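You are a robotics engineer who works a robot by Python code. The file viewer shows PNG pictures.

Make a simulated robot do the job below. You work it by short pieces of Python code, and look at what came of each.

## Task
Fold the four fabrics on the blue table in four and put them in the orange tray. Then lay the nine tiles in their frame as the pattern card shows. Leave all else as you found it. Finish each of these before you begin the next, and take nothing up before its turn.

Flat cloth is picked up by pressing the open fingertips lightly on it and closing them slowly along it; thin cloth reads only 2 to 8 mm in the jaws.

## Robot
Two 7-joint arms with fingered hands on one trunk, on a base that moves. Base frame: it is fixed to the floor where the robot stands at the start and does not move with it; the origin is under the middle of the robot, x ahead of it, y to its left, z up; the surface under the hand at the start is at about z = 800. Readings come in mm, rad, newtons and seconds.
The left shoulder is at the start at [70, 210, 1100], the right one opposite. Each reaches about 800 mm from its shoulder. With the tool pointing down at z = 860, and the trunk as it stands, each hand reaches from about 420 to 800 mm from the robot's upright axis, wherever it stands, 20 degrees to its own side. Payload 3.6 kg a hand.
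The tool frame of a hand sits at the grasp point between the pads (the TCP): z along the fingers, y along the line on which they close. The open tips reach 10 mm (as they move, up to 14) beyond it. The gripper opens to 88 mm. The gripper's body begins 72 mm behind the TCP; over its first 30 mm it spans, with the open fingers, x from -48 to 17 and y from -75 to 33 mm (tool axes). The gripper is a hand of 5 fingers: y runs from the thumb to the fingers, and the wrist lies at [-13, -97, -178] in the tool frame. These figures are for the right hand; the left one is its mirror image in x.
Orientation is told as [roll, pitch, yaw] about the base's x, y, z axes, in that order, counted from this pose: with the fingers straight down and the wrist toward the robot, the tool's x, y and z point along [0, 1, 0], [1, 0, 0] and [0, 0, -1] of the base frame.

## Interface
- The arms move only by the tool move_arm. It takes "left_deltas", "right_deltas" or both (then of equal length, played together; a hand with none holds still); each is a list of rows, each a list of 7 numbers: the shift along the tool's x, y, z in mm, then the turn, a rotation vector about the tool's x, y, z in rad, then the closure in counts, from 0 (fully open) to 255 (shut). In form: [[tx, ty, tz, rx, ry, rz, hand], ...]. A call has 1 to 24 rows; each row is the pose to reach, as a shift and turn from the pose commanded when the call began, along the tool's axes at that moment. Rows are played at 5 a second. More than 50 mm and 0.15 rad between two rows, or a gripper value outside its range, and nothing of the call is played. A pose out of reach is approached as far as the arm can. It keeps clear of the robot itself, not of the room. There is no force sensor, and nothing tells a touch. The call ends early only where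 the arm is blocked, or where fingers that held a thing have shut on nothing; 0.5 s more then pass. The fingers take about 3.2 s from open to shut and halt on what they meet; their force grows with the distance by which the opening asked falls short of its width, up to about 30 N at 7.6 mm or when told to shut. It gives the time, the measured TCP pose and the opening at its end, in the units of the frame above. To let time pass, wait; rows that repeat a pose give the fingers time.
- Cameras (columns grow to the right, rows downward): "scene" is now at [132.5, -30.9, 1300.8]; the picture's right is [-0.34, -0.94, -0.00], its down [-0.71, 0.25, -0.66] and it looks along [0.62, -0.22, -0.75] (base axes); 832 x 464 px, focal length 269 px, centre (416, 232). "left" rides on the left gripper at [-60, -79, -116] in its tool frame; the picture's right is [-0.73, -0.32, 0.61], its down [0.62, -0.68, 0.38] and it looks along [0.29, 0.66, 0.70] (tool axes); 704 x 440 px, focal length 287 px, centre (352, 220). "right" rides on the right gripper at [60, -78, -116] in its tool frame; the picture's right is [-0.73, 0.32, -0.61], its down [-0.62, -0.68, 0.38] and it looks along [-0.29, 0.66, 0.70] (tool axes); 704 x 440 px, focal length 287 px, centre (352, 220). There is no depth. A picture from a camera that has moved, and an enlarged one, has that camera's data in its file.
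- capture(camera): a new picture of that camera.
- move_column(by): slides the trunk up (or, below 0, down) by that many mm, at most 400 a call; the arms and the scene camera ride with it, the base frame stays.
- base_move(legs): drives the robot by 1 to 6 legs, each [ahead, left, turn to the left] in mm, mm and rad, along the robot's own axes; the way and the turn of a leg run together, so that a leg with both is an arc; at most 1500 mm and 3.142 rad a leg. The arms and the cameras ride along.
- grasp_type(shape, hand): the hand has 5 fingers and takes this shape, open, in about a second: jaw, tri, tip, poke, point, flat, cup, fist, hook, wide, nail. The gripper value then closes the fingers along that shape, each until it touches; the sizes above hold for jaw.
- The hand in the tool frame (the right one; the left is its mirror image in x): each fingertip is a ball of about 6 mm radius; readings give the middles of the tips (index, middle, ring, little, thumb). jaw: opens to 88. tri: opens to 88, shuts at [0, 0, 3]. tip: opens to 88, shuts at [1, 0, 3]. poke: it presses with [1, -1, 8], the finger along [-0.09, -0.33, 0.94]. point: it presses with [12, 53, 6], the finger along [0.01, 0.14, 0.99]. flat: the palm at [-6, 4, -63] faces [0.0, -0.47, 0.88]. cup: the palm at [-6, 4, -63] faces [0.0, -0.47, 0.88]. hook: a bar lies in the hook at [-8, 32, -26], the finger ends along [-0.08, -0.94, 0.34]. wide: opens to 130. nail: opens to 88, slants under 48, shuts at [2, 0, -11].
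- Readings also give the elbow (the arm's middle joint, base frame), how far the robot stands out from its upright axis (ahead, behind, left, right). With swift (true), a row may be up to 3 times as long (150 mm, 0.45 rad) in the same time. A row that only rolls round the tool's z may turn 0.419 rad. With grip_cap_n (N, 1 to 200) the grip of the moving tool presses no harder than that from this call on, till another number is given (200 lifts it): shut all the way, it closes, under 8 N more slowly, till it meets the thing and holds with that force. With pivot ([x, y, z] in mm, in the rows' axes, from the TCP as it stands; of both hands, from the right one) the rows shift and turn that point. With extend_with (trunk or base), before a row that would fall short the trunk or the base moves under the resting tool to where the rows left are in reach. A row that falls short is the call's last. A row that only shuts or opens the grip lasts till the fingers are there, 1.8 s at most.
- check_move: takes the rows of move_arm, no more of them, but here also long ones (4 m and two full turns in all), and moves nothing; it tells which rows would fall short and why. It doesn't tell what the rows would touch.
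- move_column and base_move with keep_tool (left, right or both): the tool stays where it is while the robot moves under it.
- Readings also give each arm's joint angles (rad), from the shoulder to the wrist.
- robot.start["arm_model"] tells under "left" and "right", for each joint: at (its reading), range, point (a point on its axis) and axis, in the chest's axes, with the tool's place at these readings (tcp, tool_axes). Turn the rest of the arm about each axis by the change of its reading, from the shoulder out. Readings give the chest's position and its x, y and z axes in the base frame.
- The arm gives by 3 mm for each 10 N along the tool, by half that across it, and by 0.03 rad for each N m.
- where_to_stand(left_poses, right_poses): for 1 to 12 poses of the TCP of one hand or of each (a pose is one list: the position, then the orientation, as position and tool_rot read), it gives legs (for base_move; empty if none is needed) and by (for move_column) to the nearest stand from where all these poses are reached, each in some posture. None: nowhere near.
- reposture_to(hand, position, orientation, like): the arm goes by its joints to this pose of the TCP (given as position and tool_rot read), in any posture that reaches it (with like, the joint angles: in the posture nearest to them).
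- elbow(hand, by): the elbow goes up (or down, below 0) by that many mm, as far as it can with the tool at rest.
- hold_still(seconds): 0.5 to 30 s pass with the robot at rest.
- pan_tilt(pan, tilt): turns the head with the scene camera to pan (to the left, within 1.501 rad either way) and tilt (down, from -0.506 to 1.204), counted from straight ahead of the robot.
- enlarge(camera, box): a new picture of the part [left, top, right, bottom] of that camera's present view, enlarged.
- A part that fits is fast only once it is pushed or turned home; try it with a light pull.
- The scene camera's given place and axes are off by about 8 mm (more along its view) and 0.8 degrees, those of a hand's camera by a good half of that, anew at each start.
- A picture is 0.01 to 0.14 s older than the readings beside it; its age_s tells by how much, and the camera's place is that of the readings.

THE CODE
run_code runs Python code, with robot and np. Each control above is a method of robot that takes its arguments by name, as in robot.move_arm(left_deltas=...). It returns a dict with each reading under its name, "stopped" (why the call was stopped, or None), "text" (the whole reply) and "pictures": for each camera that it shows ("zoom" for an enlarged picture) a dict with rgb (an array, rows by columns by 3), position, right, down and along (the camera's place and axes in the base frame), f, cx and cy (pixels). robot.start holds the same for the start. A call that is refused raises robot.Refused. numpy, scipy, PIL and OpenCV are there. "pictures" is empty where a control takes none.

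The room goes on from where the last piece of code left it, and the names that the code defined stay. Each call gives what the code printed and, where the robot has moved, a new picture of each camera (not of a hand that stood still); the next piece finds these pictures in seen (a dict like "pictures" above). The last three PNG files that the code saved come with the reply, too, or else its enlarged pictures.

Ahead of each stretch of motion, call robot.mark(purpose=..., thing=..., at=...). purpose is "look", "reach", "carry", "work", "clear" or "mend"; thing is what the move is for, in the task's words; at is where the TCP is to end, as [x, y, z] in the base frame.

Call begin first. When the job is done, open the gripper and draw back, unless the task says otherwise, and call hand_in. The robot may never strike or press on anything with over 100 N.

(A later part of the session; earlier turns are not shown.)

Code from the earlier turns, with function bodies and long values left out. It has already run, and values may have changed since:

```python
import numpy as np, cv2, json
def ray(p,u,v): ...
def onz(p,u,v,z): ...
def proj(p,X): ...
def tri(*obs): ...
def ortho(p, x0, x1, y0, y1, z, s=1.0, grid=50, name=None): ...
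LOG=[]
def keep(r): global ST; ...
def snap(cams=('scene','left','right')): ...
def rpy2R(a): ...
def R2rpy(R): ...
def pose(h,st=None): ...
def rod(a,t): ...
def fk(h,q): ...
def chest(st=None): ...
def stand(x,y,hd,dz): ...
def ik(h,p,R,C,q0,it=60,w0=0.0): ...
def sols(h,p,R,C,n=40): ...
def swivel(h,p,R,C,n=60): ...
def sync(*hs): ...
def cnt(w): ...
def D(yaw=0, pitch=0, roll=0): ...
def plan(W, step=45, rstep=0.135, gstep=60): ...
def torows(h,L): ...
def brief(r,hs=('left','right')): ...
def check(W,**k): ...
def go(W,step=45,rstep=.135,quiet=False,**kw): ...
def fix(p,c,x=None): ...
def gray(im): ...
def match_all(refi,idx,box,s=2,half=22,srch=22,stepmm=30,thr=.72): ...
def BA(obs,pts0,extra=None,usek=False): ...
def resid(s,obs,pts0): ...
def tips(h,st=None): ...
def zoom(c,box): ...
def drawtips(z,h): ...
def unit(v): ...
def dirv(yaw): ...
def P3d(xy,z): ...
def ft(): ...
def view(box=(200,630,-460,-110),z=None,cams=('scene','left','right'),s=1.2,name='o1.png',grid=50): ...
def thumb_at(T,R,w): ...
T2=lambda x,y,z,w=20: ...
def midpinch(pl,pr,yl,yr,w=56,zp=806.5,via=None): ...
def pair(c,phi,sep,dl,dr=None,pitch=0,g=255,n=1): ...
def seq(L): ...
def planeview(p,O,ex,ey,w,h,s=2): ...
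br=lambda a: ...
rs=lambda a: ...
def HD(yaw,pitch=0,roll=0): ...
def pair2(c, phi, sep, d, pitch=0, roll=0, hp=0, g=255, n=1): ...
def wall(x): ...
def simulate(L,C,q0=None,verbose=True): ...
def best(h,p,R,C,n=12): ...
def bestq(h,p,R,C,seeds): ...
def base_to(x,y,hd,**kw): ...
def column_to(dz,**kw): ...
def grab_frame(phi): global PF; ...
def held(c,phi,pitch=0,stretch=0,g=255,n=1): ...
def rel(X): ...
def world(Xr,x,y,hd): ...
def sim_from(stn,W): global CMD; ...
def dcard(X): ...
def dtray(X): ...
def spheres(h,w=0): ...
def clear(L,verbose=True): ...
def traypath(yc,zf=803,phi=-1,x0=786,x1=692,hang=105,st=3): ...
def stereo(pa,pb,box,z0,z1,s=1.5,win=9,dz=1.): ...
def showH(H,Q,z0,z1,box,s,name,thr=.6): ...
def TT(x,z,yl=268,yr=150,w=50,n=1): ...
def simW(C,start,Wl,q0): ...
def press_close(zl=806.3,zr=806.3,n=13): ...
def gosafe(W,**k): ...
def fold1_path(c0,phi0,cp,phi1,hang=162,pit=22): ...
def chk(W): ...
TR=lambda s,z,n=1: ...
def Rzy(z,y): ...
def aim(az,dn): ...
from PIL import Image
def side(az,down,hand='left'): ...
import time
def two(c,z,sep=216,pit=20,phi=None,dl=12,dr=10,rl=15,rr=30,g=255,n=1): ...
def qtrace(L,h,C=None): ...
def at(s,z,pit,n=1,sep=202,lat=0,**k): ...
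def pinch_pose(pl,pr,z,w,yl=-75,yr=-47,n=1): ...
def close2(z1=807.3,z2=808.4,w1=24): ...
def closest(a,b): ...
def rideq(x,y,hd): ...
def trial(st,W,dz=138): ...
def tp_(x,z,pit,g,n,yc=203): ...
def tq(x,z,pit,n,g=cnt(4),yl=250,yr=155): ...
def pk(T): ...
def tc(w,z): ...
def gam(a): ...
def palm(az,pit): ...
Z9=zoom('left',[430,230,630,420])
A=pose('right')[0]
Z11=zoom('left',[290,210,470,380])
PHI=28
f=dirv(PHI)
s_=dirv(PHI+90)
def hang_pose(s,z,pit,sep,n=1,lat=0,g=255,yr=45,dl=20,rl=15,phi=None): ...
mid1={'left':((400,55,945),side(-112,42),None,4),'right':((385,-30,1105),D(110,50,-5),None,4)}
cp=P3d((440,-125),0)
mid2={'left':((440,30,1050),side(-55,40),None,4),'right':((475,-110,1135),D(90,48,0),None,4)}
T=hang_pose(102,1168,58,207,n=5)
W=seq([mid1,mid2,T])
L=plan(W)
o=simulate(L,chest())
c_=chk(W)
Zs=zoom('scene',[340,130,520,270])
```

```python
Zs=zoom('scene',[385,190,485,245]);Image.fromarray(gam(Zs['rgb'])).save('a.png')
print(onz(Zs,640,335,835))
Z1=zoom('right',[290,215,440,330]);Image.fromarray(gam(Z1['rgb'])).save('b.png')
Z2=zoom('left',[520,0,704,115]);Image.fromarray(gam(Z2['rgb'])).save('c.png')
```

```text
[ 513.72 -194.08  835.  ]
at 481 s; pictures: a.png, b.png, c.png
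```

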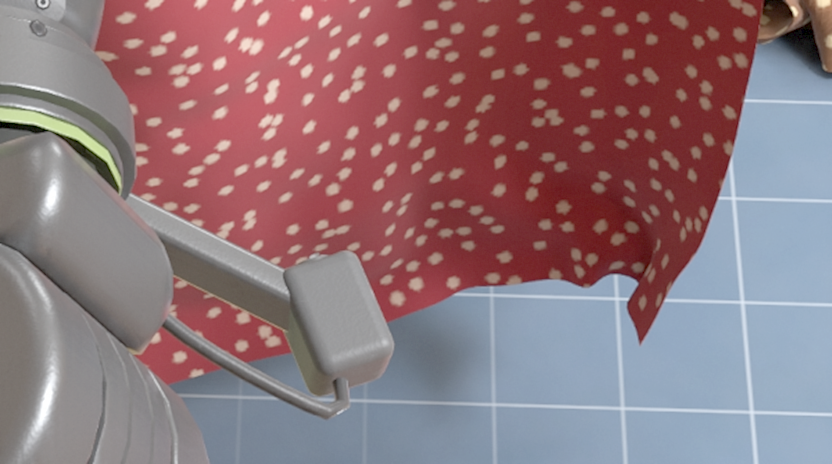

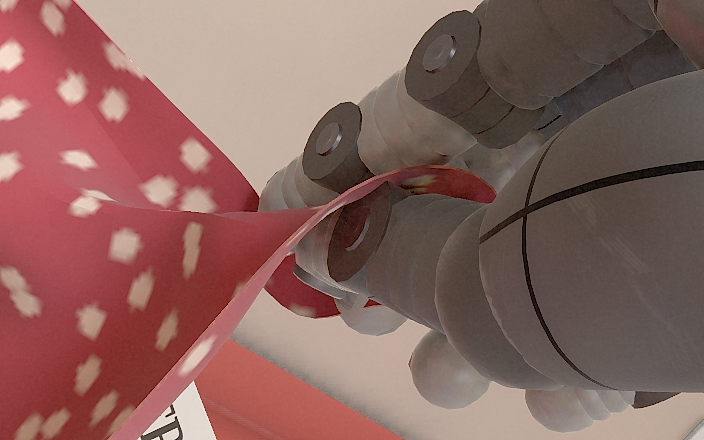

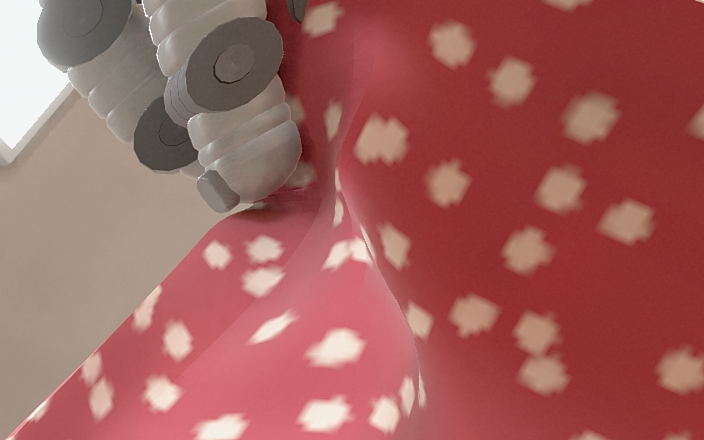

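```python
sync('right')
def hp(s,z,pit,n,sep=206,lat=0,g=255,pr=42,yr=45,phi=None):
    T=hang_pose(s,z,pit,sep,n=n,lat=lat,g=g,phi=phi);ph=PHI if phi is None else phi
    T['right']=(T['right'][0],D(ph+yr,pr,0),g,n);return T
lay=[hp(118,1148,58,2),hp(62,1126,55,3),hp(15,1100,51,3),hp(-36,1058,47,3),hp(-92,1002,39,3),hp(-118,970,34,2)]
W=seq(lay);L=plan(W);o=simulate(L,chest());clear(L);c_=chk(W);print(c_)
assert 'every row' in c_
robot.mark(purpose='work',thing='red fabric',at=list(map(float,lay[-1]['left'][0])))
go(W)
time.sleep(.5)
V=view((230,630,-350,110),cams=('scene',),s=1.6)
```

```text
left err 0.0 margin 0.12 wall 181 q [-0.13  0.16 -1.19  1.81 -1.23 -1.28  1.43] elbow end [   6.  189. 1084.]
right err 0.0 margin 0.42 wall 765 q [ 0.33  0.98 -0.96  1.31 -0.31  1.    0.96] elbow end [ 112. -495. 1217.]
{'left': {'card': 269, 'tray': 314, 'wall': 422}, 'right': {'card': 164, 'tray': 368, 'wall': 628}, 'hands': 177}
every row is in reach
["left joints allow a turn about the tool's z of: [4.189, -0.524]", "right joints allow a turn about the tool's z of: [4.014, -4.014]"]
 left p=[286.  -90.3 970.9] err=[-1.46 -0.85  0.9 ] rerr=[0.02 0.2  0.15] w=0.0 elb=[-13.0, 183.0, 1087.0] q=[-0.19  0.13 -1.13  1.82 -1.27 -1.22  1.4 ]
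 right p=[ 384.8 -271.5  969.9] err=[ 0.63 -0.16 -0.1 ] rerr=[ 0.   -0.2   0.22] w=0.0 elb=[111.0, -496.0, 1217.0] q=[ 0.33  0.98 -0.96  1.32 -0.31  0.98  0.96]
 t 484.8 chest [-35.3, -44.9, 1390.7] stands [470.0, 270.0, 290.0, 530.0] stopped: None
at 485 s; pictures: scene, right, left, o1.png
```

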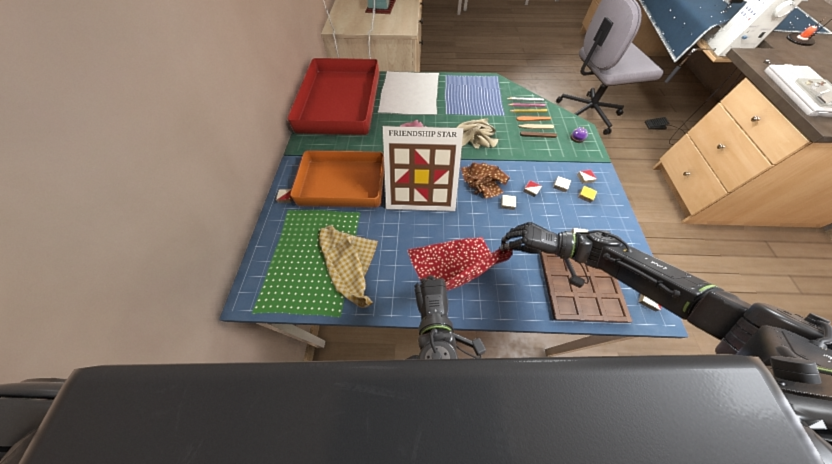

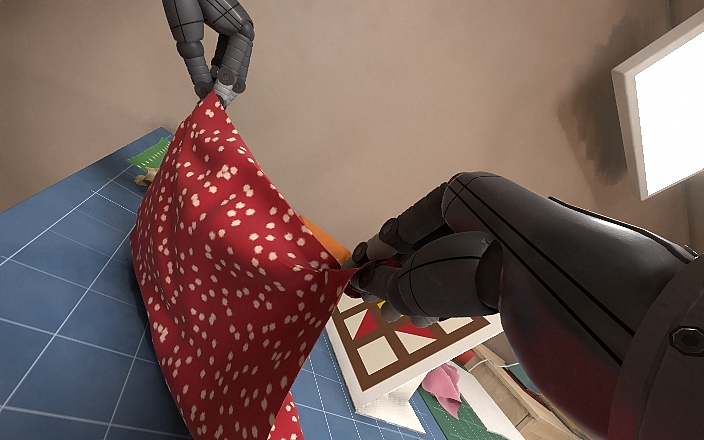

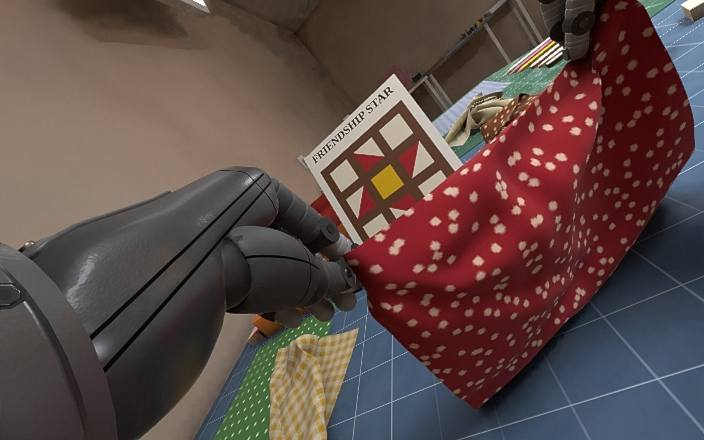

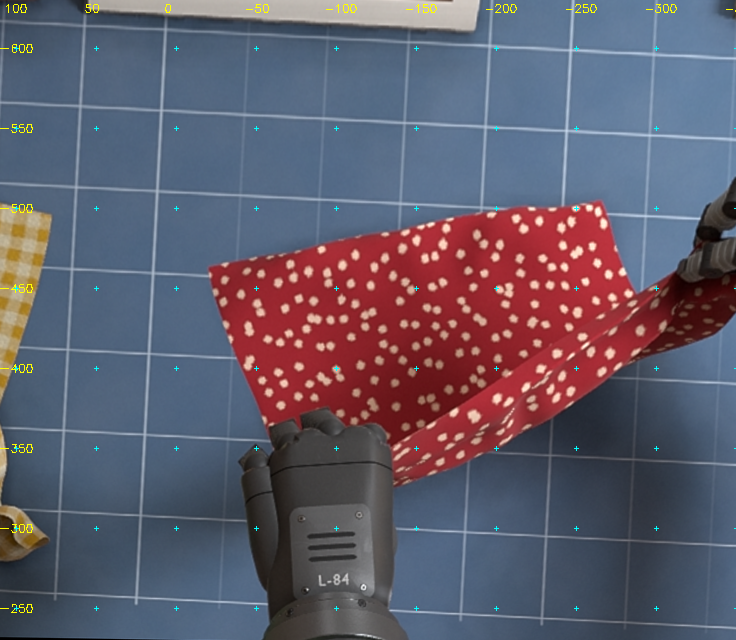

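```python
Zs=zoom('scene',[455,228,505,268]);Image.fromarray(gam(Zs['rgb'])).save('a.png')
p0=fix(LOG[0][1],'scene');p3=fix(LOG[3][1],'scene')
Image.fromarray(np.hstack([ortho(p,220,640,-460,160,801,1.3,grid=50) for p in(p0,p3)])).save('b.png')
Z1=zoom('right',[230,370,330,440]);Image.fromarray(gam(Z1['rgb'])).save('c.png')
```

```text
at 485 s; pictures: a.png, b.png, c.png
```

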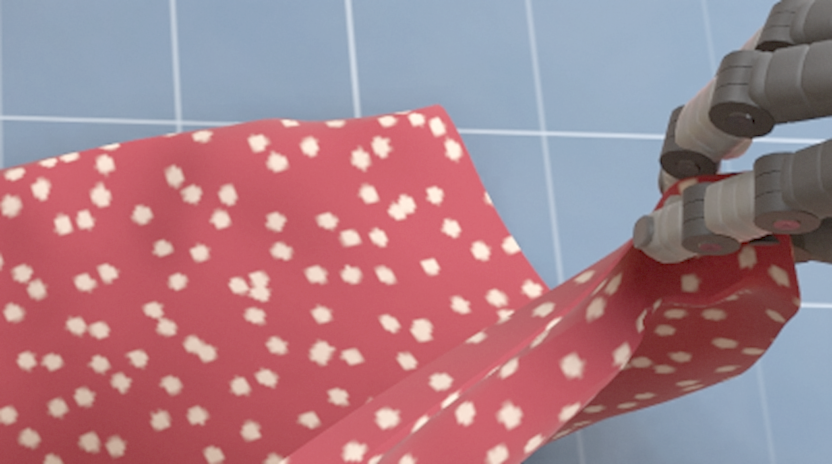

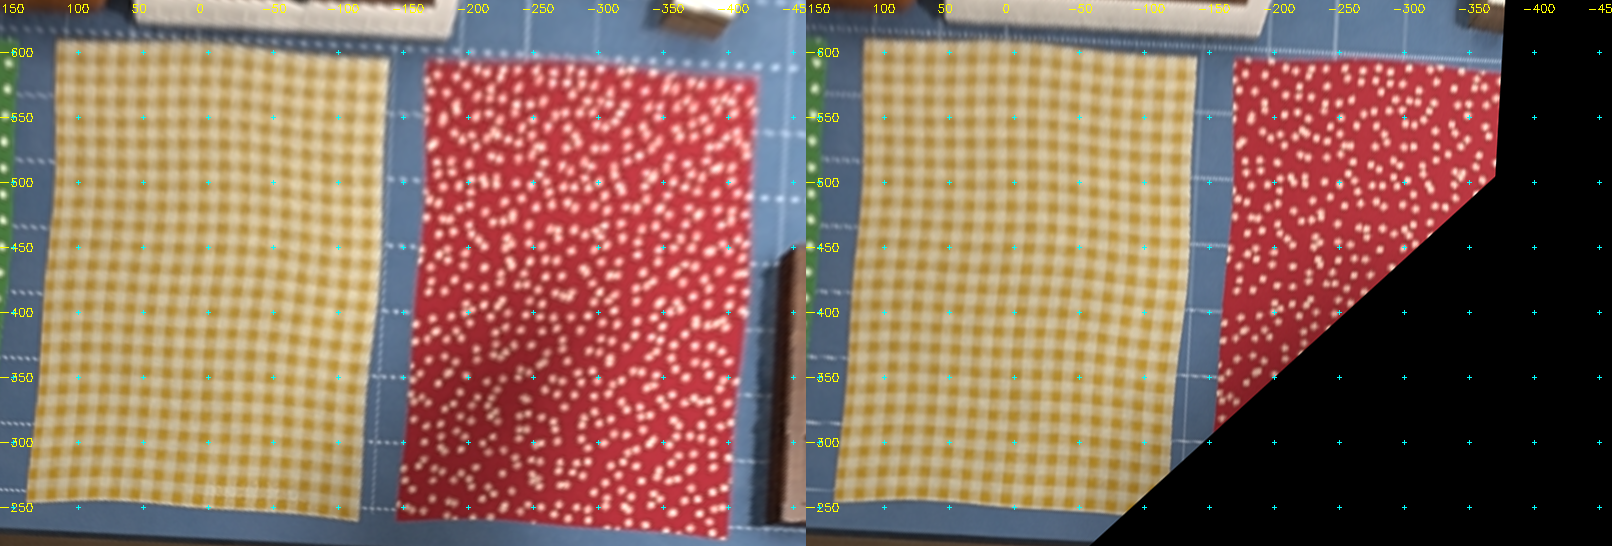

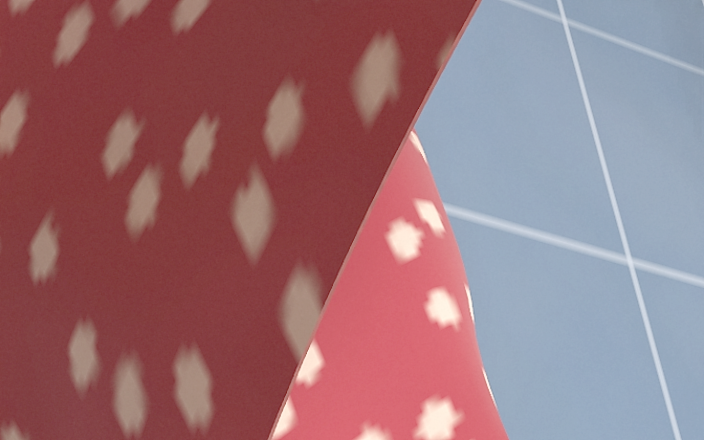

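```python
Zc=zoom('scene',[400,228,505,290])
cur=ortho(Zc,380,530,-300,0,802,1,grid=0)[...,1].astype(np.float32)
ref=ortho(p0,200,630,-460,-110,801,1,grid=0)[...,1].astype(np.float32)
hpf=lambda m:cv2.GaussianBlur(m,(0,0),1.5)-cv2.GaussianBlur(m,(0,0),8)
cur=hpf(cur);ref=hpf(ref)
for (cx,cy) in((435,-70),(450,-150),(472,-225)):
    res=[]
    for fl in(0,1):
        for ang in np.arange(0,360,2):
            c=(0-cy,530-cx);M=cv2.getRotationMatrix2D(c,float(ang),1);M[:,2]+=np.array([24,24])-c
            t=cv2.warpAffine(cur,M,(49,49));t=t[:,::-1].copy() if fl else t
            m=np.zeros((49,49),np.float32);cv2.circle(m,(24,24),24,1,-1)
            r_=cv2.matchTemplate(ref,t*m,cv2.TM_CCORR_NORMED,mask=m);r_=np.nan_to_num(r_);_,mx,_,l=cv2.minMaxLoc(r_)
            res.append((round(mx,2),fl,int(ang),630-(l[1]+24),-110-(l[0]+24)))
    print((cx,cy),sorted(res,reverse=True)[:4])
```

```text
(435, -70) [(0.89, 0, 338, 548, -207), (0.88, 0, 340, 548, -207), (0.87, 0, 336, 548, -207), (0.83, 0, 342, 548, -207)]
(450, -150) [(0.88, 0, 338, 530, -288), (0.88, 0, 336, 530, -288), (0.86, 0, 340, 530, -288), (0.84, 0, 334, 530, -288)]
(472, -225) [(0.86, 0, 340, 518, -366), (0.85, 0, 342, 518, -366), (0.84, 0, 338, 519, -366), (0.79, 0, 344, 518, -366)]
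at 485 s; pictures: 727_zoom.png
```

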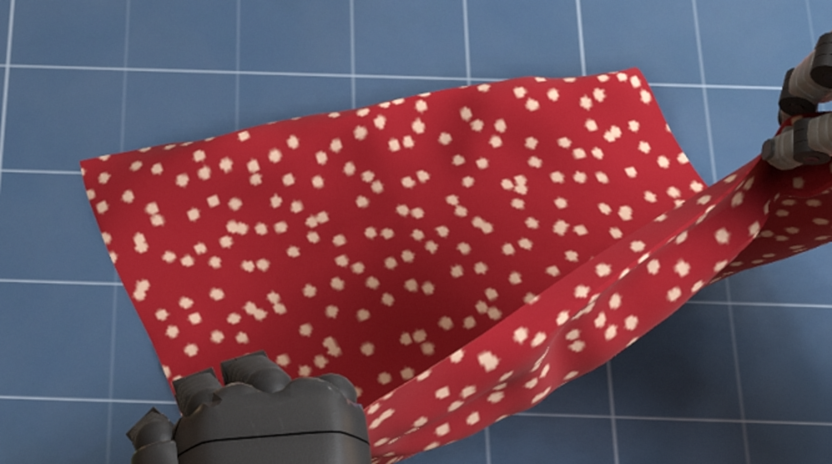

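```python
for s,pit in((-20,75),(20,70),(50,65),(80,60)):
    W=seq([hp((s-118)/2,1075,(34+pit)/2,3),hp(s,1172,pit,3)]);L=plan(W);o=simulate(L,chest(),verbose=False)
    print(s,pit,[(h,round(o[h]['err']),round(float(o[h]['margin']),2),round(o[h]['wall'])) for h in o],chk(W))
```

```text
-20 75 [('left', 0, 0.16, 219), ('right', 0, 0.47, 834)] every row is in reach
20 70 [('left', 0, 0.17, 212), ('right', 0, 0.48, 814)] every row is in reach
50 65 [('left', 0, 0.19, 209), ('right', 0, 0.48, 799)] every row is in reach
80 60 [('left', 0, 0.19, 206), ('right', 0, 0.46, 784)] every row is in reach
at 485 s; pictures: scene
```

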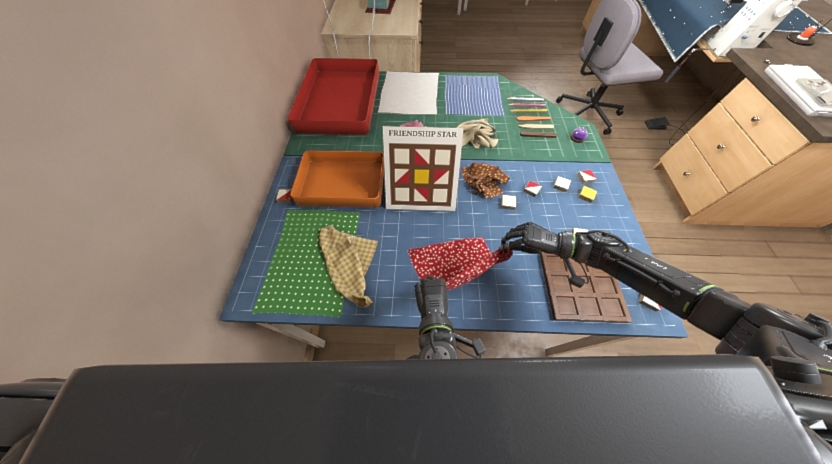

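```python
robot.mark(purpose='mend',thing='red fabric',at=[365,-45,1125])
go(seq([hp(-90,1050,52,3),hp(-62,1100,64,3),hp(-45,1128,72,3)]))
time.sleep(.3)
Zc=zoom('scene',[400,210,520,300]);Image.fromarray(gam(Zc['rgb'])).save('a.png')
```

```text
["left joints allow a turn about the tool's z of: [1.745, -0.698]", "right joints allow a turn about the tool's z of: [4.363, -4.712]"]
 left p=[ 351.7  -54.4 1128.2] err=[-0.21  0.78  0.2 ] rerr=[ 0.36 -0.07 -0.09] w=0.0 elb=[29.0, 205.0, 1084.0] q=[-0.05  0.21 -1.14  1.98 -1.7  -1.19  1.2 ]
 right p=[ 449.8 -236.2 1127.1] err=[ 1.18  0.87 -0.9 ] rerr=[ 0.12 -0.19  0.22] w=0.0 elb=[140.0, -519.0, 1276.0] q=[ 0.65  1.12 -0.98  1.64 -0.42  0.8   1.42]
 t 487.9 chest [-34.5, -44.5, 1390.0] stands [530.0, 270.0, 310.0, 550.0] stopped: None
at 488 s; pictures: scene, right, left, a.png
```

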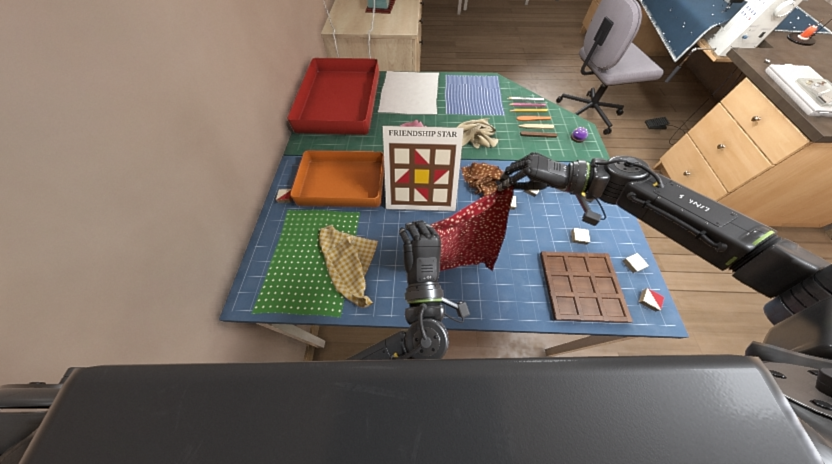

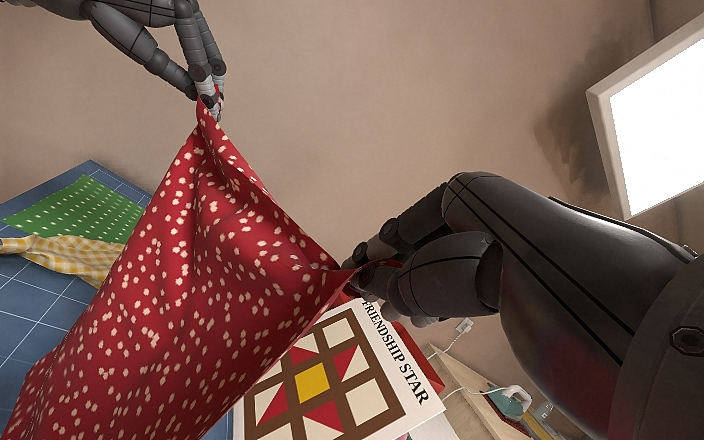

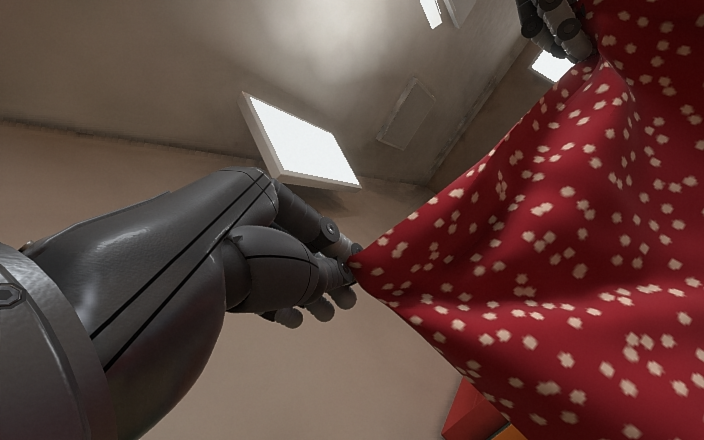

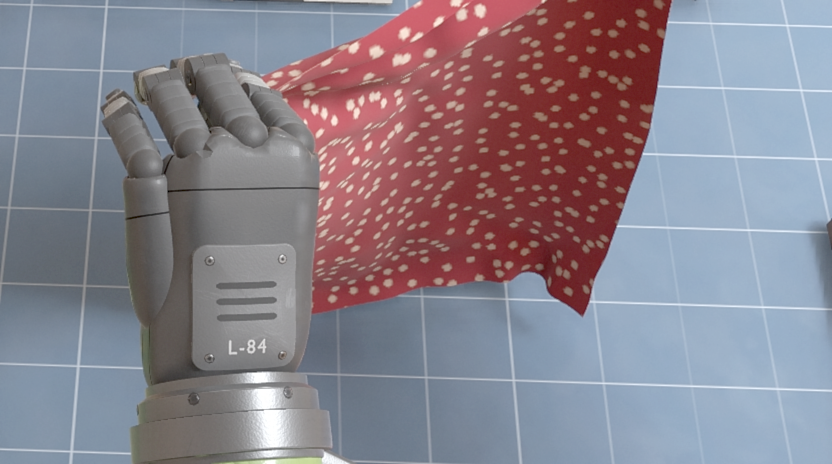

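```python
W=seq([hp(10,1105,68,3),hp(70,1060,58,3),hp(120,1020,48,3)]);L=plan(W);o=simulate(L,chest());clear(L);c_=chk(W);print(c_)
assert 'every row' in c_
go(W);time.sleep(.3)
V=view((300,630,-350,60),cams=('scene',),s=1.9)
```

```text
left err 0.0 margin 0.25 wall 205 q [ 0.15  0.26 -0.81  1.71 -1.06 -0.91  1.32] elbow end [  99.  227. 1095.]
right err 6.7 margin 0.18 wall 741 q [ 0.97  0.28 -1.05  0.31 -0.54  1.23  1.15] elbow end [ 290. -315. 1230.]
{'left': {'card': 204, 'tray': 208, 'wall': 417}, 'right': {'card': 93, 'tray': 279, 'wall': 627}, 'hands': 177}
right hand would fall short: row 9 (row 9: the arm is stretched; short by 6.0 mm and 0.0 rad; the last pose is in reach with the trunk moved by -150.0
Traceback (most recent call last):
  File "code187", line 2, in <module>
    assert 'every row' in c_
           ^^^^^^^^^^^^^^^^^
AssertionError
at 489 s; pictures: scene
```

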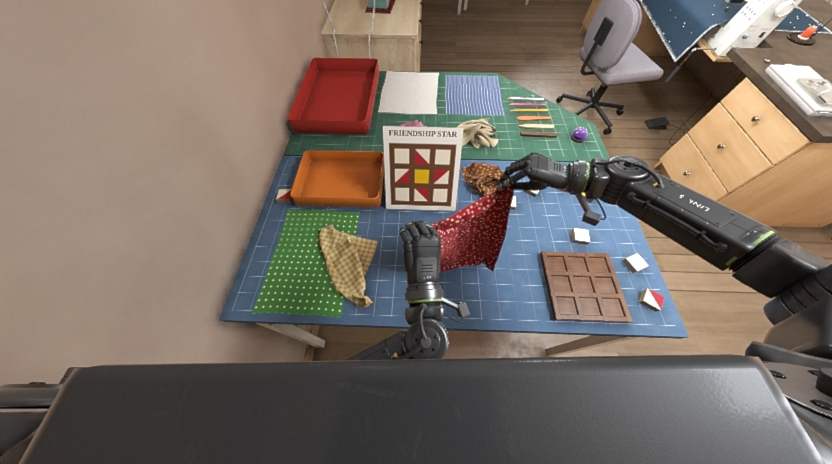

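```python
W=seq([hp(5,1100,68,3),hp(60,1050,58,3,yr=42,pr=38),hp(100,1012,48,3,yr=38,pr=34)]);L=plan(W);o=simulate(L,chest());clear(L);c_=chk(W);print(c_)
assert 'every row' in c_
go(W);time.sleep(.3)
V=view((300,630,-350,60),cams=('scene',),s=1.9)
```

```text
left err 0.0 margin 0.24 wall 208 q [ 0.12  0.26 -0.84  1.71 -1.11 -0.94  1.35] elbow end [  88.  224. 1092.]
right err 0.0 margin 0.56 wall 758 q [ 0.86  0.55 -1.13  0.88 -0.62  0.81  1.39] elbow end [ 250. -390. 1219.]
{'left': {'card': 215, 'tray': 214, 'wall': 427}, 'right': {'card': 105, 'tray': 284, 'wall': 636}, 'hands': 175}
every row is in reach
["left joints allow a turn about the tool's z of: [4.363, -0.873]", "right joints allow a turn about the tool's z of: [3.491, -0.349]"]
 left p=[ 479.4   14.1 1011.5] err=[-0.54  1.21 -0.5 ] rerr=[0.04 0.09 0.19] w=0.0 elb=[86.0, 226.0, 1093.0] q=[ 0.11  0.26 -0.85  1.73 -1.11 -0.94  1.35]
 right p=[ 578.3 -167.6 1011.6] err=[ 1.65  1.4  -0.4 ] rerr=[-0.09  0.   -0.  ] w=0.0 elb=[249.0, -391.0, 1219.0] q=[ 0.85  0.55 -1.13  0.9  -0.62  0.8   1.4 ]
 t 491.0 chest [-32.9, -43.4, 1390.3] stands [660.0, 270.0, 340.0, 420.0] stopped: None
at 491 s; pictures: scene, right, left, o1.png
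```

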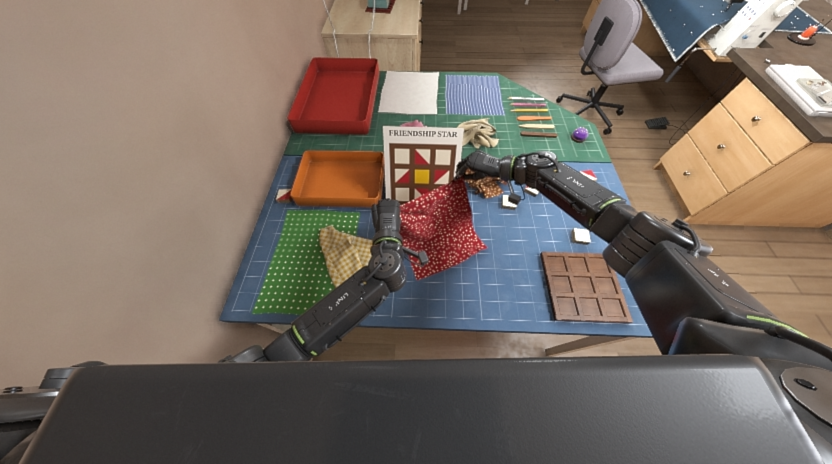

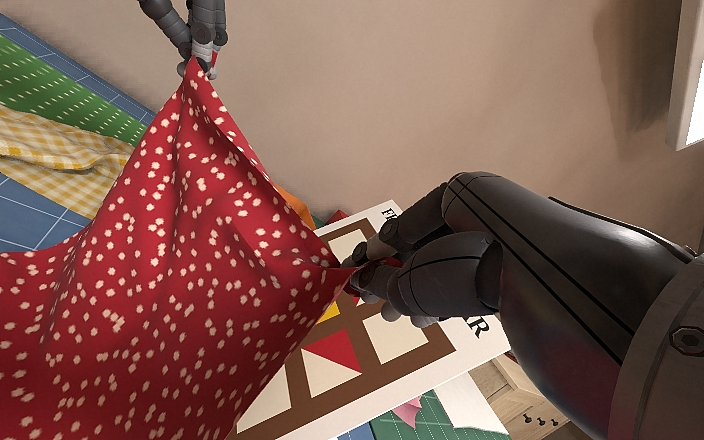

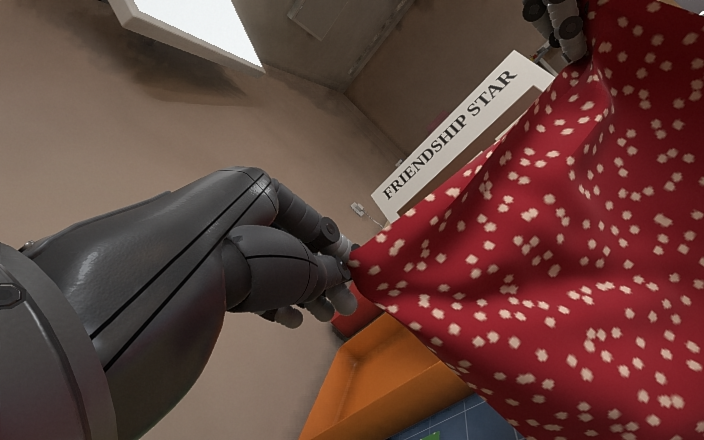

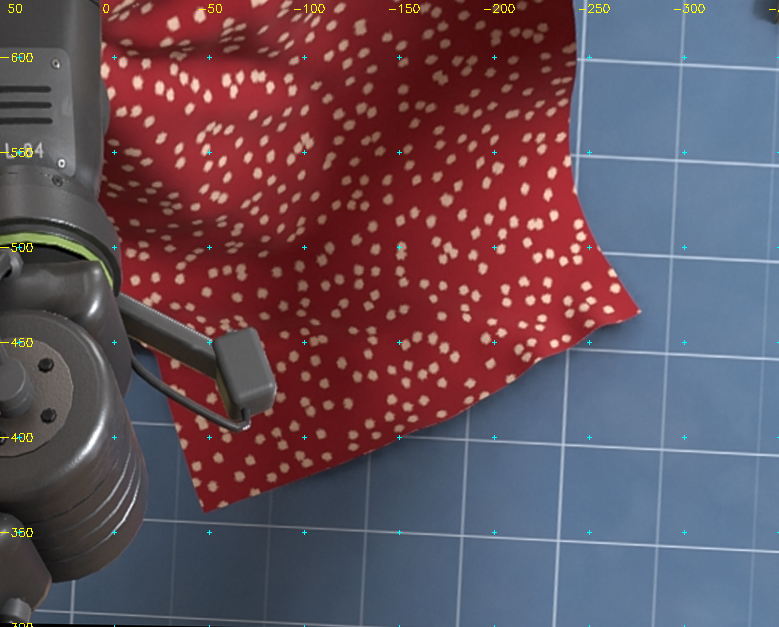

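```python
W=seq([hp(105,1080,52,2),hp(115,1165,58,3)]);L=plan(W);o=simulate(L,chest());c_=chk(W);print(c_)
assert 'every row' in c_
go(W);time.sleep(1.2)
Zs=zoom('scene',[385,180,495,250]);Image.fromarray(gam(Zs['rgb'])).save('a.png')
```

```text
left err 0.0 margin 0.34 wall 199 q [ 0.23  0.28 -0.81  2.06 -0.96 -1.07  0.96] elbow end [ 122.  232. 1101.]
right err 0.0 margin 0.40 wall 766 q [ 1.04  0.66 -1.11  1.08 -0.58  0.93  1.59] elbow end [ 265. -419. 1272.]
every row is in reach
["left joints allow a turn about the tool's z of: [4.363, -0.873]", "right joints allow a turn about the tool's z of: [3.665, -0.524]"]
 left p=[ 493.5   21.  1165.2] err=[0.32 1.07 0.2 ] rerr=[0.05 0.11 0.33] w=0.0 elb=[122.0, 237.0, 1104.0] q=[ 0.23  0.3  -0.82  2.07 -0.95 -1.08  0.96]
 right p=[ 591.4 -161.3 1164.3] err=[ 1.51  0.65 -0.7 ] rerr=[ 0.   -0.18  0.  ] w=0.0 elb=[263.0, -420.9, 1272.0] q=[ 1.04  0.66 -1.11  1.09 -0.59  0.92  1.6 ]
 t 496.7 chest [-32.7, -43.8, 1390.7] stands [670.0, 270.0, 350.0, 450.0] stopped: None
at 498 s; pictures: scene, right, left, a.png
```

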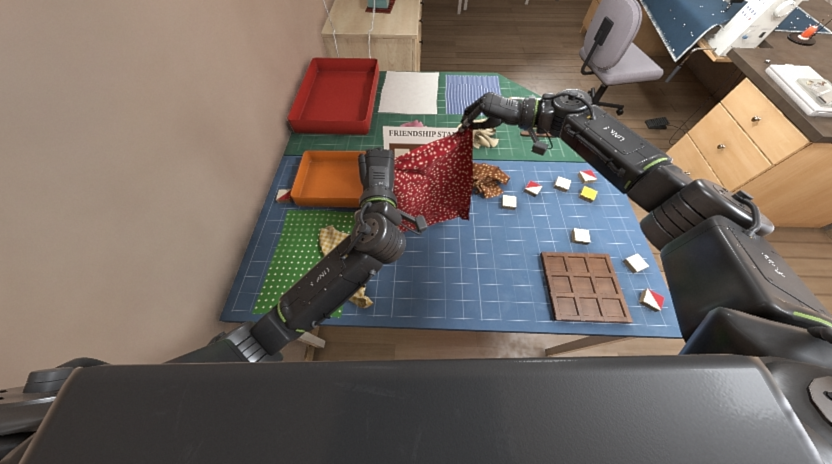

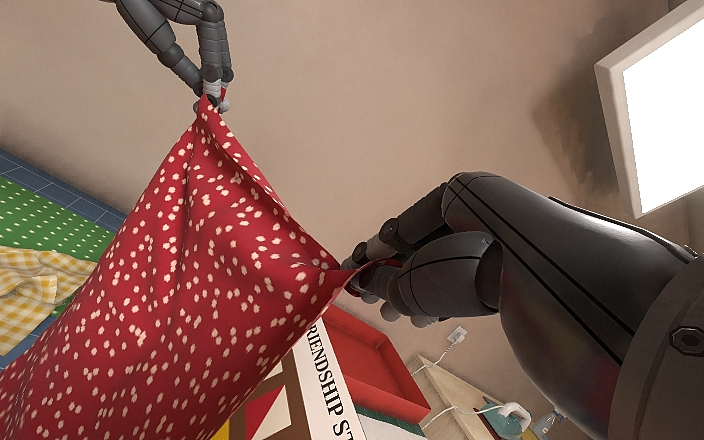

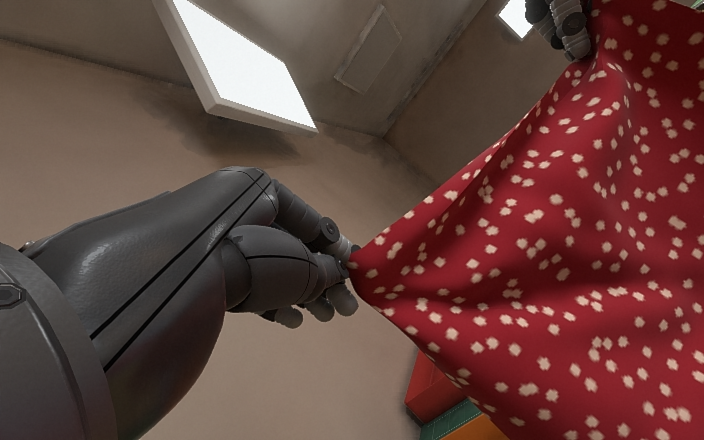

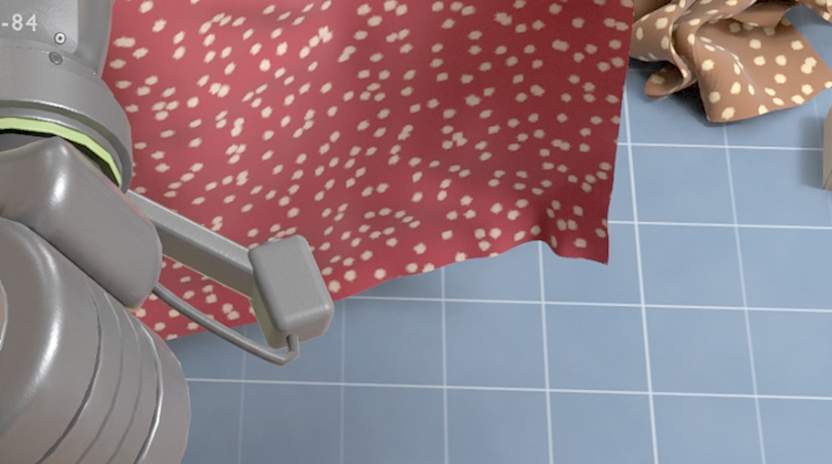

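```python
cast=[(70,1165,61),(26,1165,64),(20,1165,65),(55,1163,63),(88,1158,60),(47,1134,58),(6,1108,55),(-31,1078,51),(-64,1043,46),(-93,1005,40),(-112,972,35)]
W=seq([hp(s,z,p,1) for s,z,p in cast]);L=plan(W,step=49.5);print(len(L['left']));o=simulate(L,chest());clear(L);c_=chk(W);print(c_)
assert 'every row' in c_
robot.mark(purpose='work',thing='red fabric',at=list(map(float,W['left'][-1][0])))
go(W,step=49.5);time.sleep(.4)
V=view((230,630,-350,110),cams=('scene',),s=1.6)
```

```text
11
left err 0.0 margin 0.19 wall 202 q [-0.19  0.13 -1.12  1.81 -1.29 -1.21  1.41] elbow end [ -10.  182. 1086.]
right err 0.0 margin 0.42 wall 780 q [ 0.33  0.97 -0.94  1.3  -0.34  1.    0.98] elbow end [ 115. -492. 1215.]
{'left': {'card': 296, 'tray': 337, 'wall': 437}, 'right': {'card': 189, 'tray': 388, 'wall': 643}, 'hands': 177}
every row is in reach
["left joints allow a turn about the tool's z of: [4.189, -0.524]", "right joints allow a turn about the tool's z of: [4.014, -4.014]"]
 left p=[291.7 -86.  972. ] err=[-1.05  0.64  0.  ] rerr=[-0.22  0.09 -0.06] w=0.0 elb=[-11.0, 185.0, 1086.0] q=[-0.18  0.14 -1.13  1.82 -1.29 -1.22  1.41]
 right p=[ 390.8 -267.5  971.4] err=[ 1.33  1.02 -0.6 ] rerr=[-0.4  -0.2   0.09] w=0.0 elb=[113.0, -492.0, 1213.0] q=[ 0.34  0.97 -0.94  1.31 -0.33  0.99  0.98]
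 t 502.2 chest [-34.8, -44.6, 1390.2] stands [470.0, 270.0, 290.0, 520.0] stopped: None
at 502 s; pictures: scene, right, left, o1.png
```

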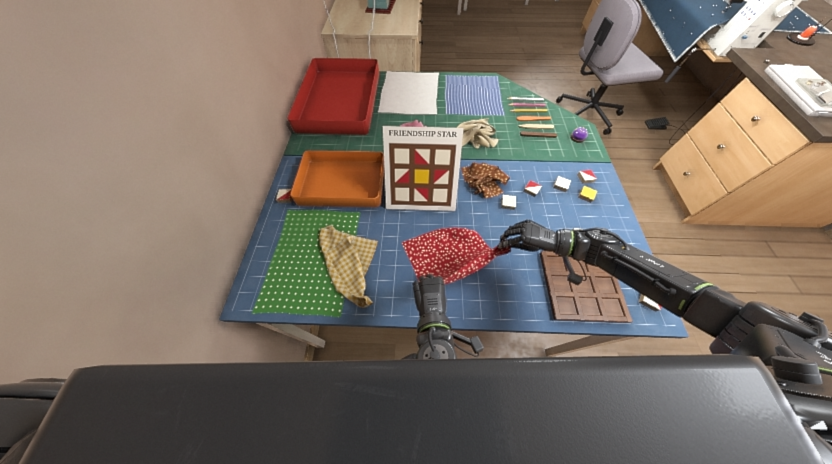

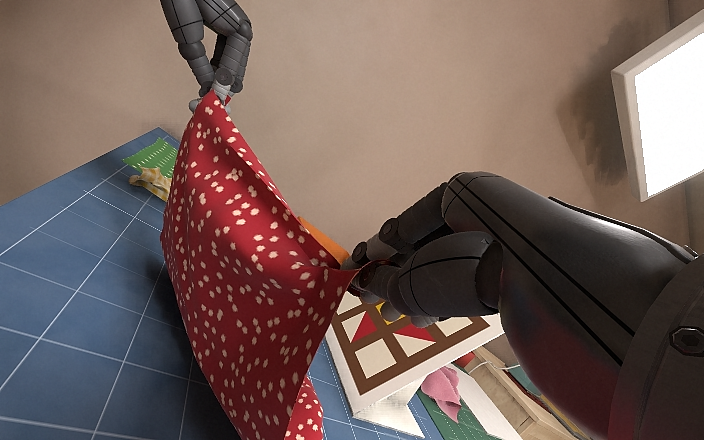

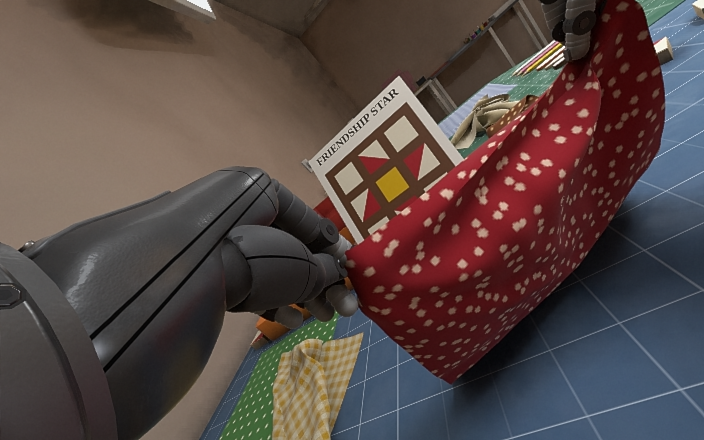

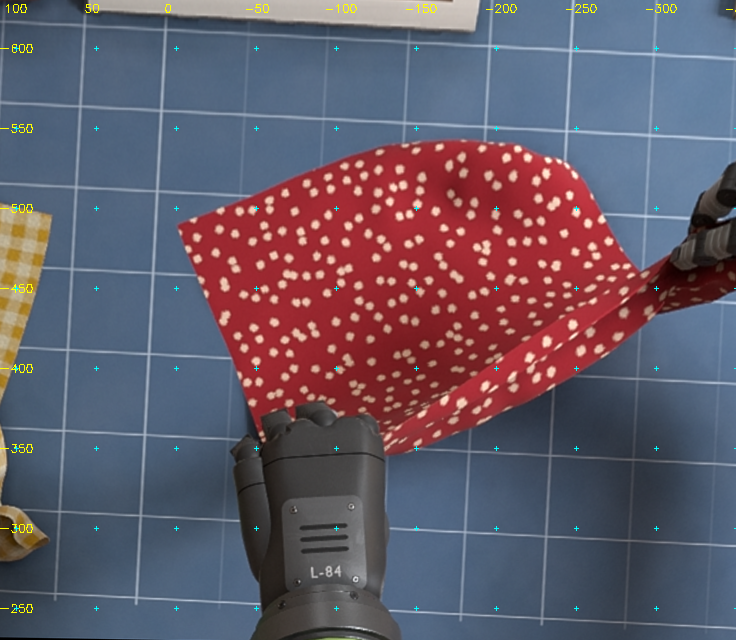

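```python
up=[hp(-100,1060,52,2),hp(-80,1115,68,3),hp(-72,1146,75,2),hp(-72,1146,75,2)]
fw=[hp(-25,1108,70,3),hp(30,1056,60,3,yr=42,pr=38),hp(80,1003,50,3,yr=38,pr=34),hp(98,968,44,2,yr=36,pr=30)]
W=seq(up+fw);L=plan(W);o=simulate(L,chest());clear(L);c_=chk(W);print(c_)
assert 'every row' in c_
robot.mark(purpose='mend',thing='red fabric',at=list(map(float,W['left'][-1][0])))
go(W);time.sleep(.3)
V=view((250,630,-370,60),cams=('scene',),s=1.8)
```

```text
left err 0.0 margin 0.12 wall 203 q [ 0.16  0.27 -0.91  1.59 -1.08 -0.94  1.49] elbow end [  99.  227. 1095.]
right err 0.0 margin 0.47 wall 750 q [ 0.83  0.47 -1.13  0.75 -0.66  0.8   1.36] elbow end [ 253. -368. 1207.]
{'left': {'card': 195, 'tray': 185, 'wall': 425}, 'right': {'card': 85, 'tray': 264, 'wall': 636}, 'hands': 174}
every row is in reach
["left joints allow a turn about the tool's z of: [2.269, -0.873]", "right joints allow a turn about the tool's z of: [3.316, -0.175]"]
 left p=[477.5  12.2 967.6] err=[-0.67  0.25 -0.4 ] rerr=[ 0.12 -0.06  0.19] w=0.0 elb=[85.0, 219.0, 1092.0] q=[ 0.11  0.24 -0.84  1.6  -1.12 -0.89  1.45]
 right p=[ 576.  -168.4  967.6] err=[ 1.12  1.54 -0.4 ] rerr=[-0.08  0.06 -0.1 ] w=0.0 elb=[251.0, -369.0, 1207.0] q=[ 0.83  0.47 -1.13  0.76 -0.66  0.79  1.35]
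 t 507.2 chest [-32.9, -43.3, 1391.0] stands [660.0, 270.0, 330.0, 400.0] stopped: None
at 507 s; pictures: scene, right, left, o1.png
```

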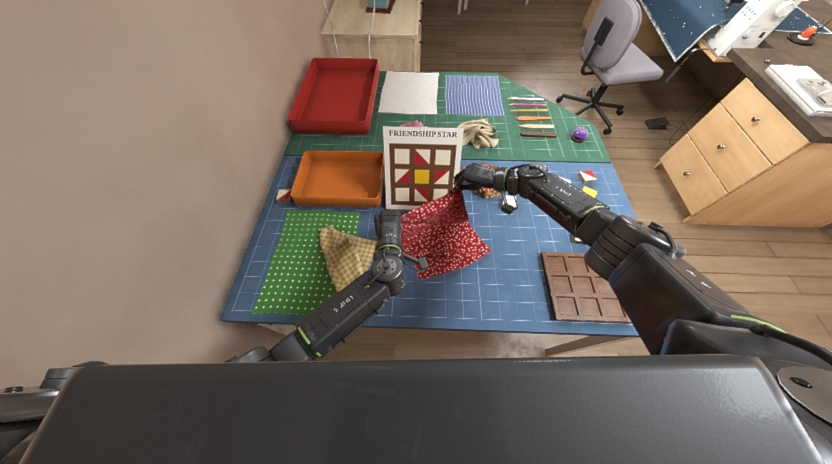

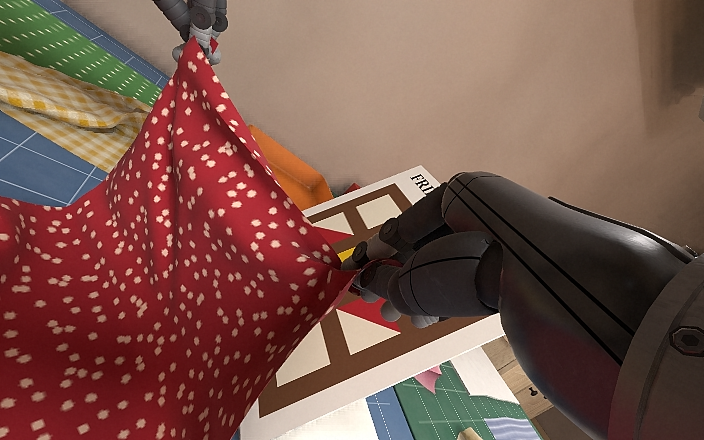

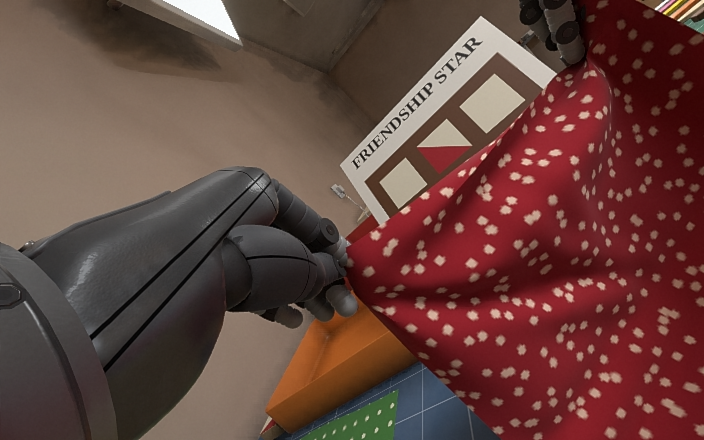

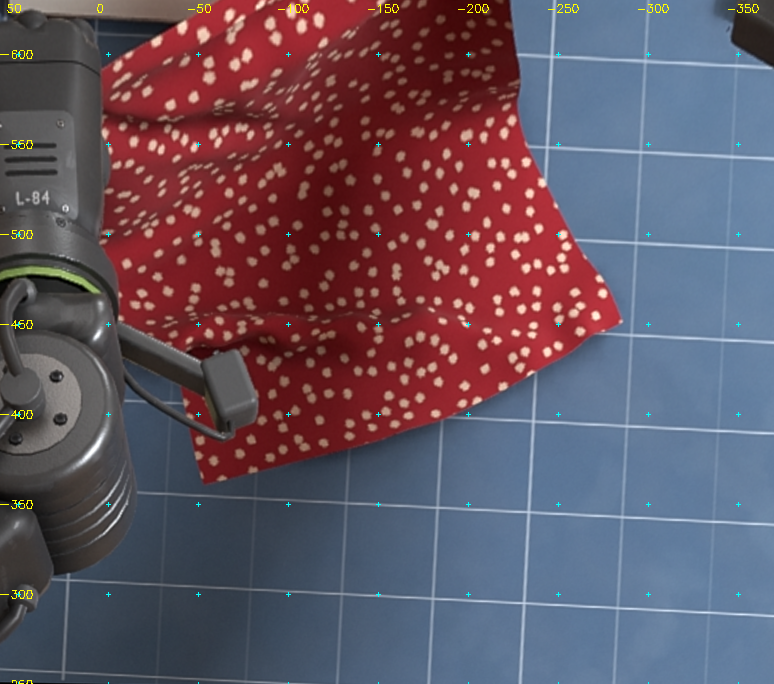

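```python
PHI=21.2;f=dirv(PHI);s_=dirv(PHI+90);cp=P3d((406,-169),0)
ret=[hp(146,950,44,1,lat=34,phi=26,yr=38,pr=28),hp(108,917,43,2,lat=22,phi=24,yr=42,pr=26),hp(66,876,41,3,lat=11,phi=22,yr=46,pr=22),hp(42,850,40,2,lat=7,yr=48,pr=20)]
fin=[hp(14,825,38,2,lat=7,yr=48,pr=18)]
L=plan(seq(ret+fin));o=simulate(L,chest());clear(L);c_=chk(seq(ret+fin));print(c_)
assert 'every row' in chk(seq(ret))
robot.mark(purpose='work',thing='red fabric',at=list(map(float,fin[-1]['left'][0])))
go(seq(ret));time.sleep(.3)
V=view((310,630,-340,20),s=1.4)
```

```text
left err 0.0 margin 0.46 wall 217 q [ 0.06  0.06 -1.06  1.07 -1.49 -0.88  2.  ] elbow end [  69.  162. 1085.]
right err 0.0 margin 0.50 wall 754 q [ 0.6   0.52 -1.14  0.6  -0.68  0.89  1.07] elbow end [ 203. -381. 1167.]
{'left': {'card': 180, 'tray': 170, 'wall': 423}, 'right': {'card': 76, 'tray': 263, 'wall': 642}, 'hands': 170}
every row is in reach
["left joints allow a turn about the tool's z of: [2.269, -0.698]", "right joints allow a turn about the tool's z of: [3.665, -0.175]"]
 left p=[403.9 -51.5 849.5] err=[-1.48 -0.24 -0.5 ] rerr=[-0.03  0.    0.25] w=0.0 elb=[73.0, 176.0, 1086.0] q=[ 0.08  0.11 -1.03  1.17 -1.45 -0.86  1.91]
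 right p=[ 482.  -241.7  849.3] err=[ 2.13  1.61 -0.7 ] rerr=[-0.28 -0.17 -0.01] w=0.0 elb=[216.0, -376.0, 1175.0] q=[ 0.66  0.5  -1.14  0.59 -0.68  0.91  1.11]
 t 509.6 chest [-33.8, -44.0, 1390.9] stands [570.0, 270.0, 300.0, 410.0] stopped: None
at 510 s; pictures: scene, right, left, o1.png
```

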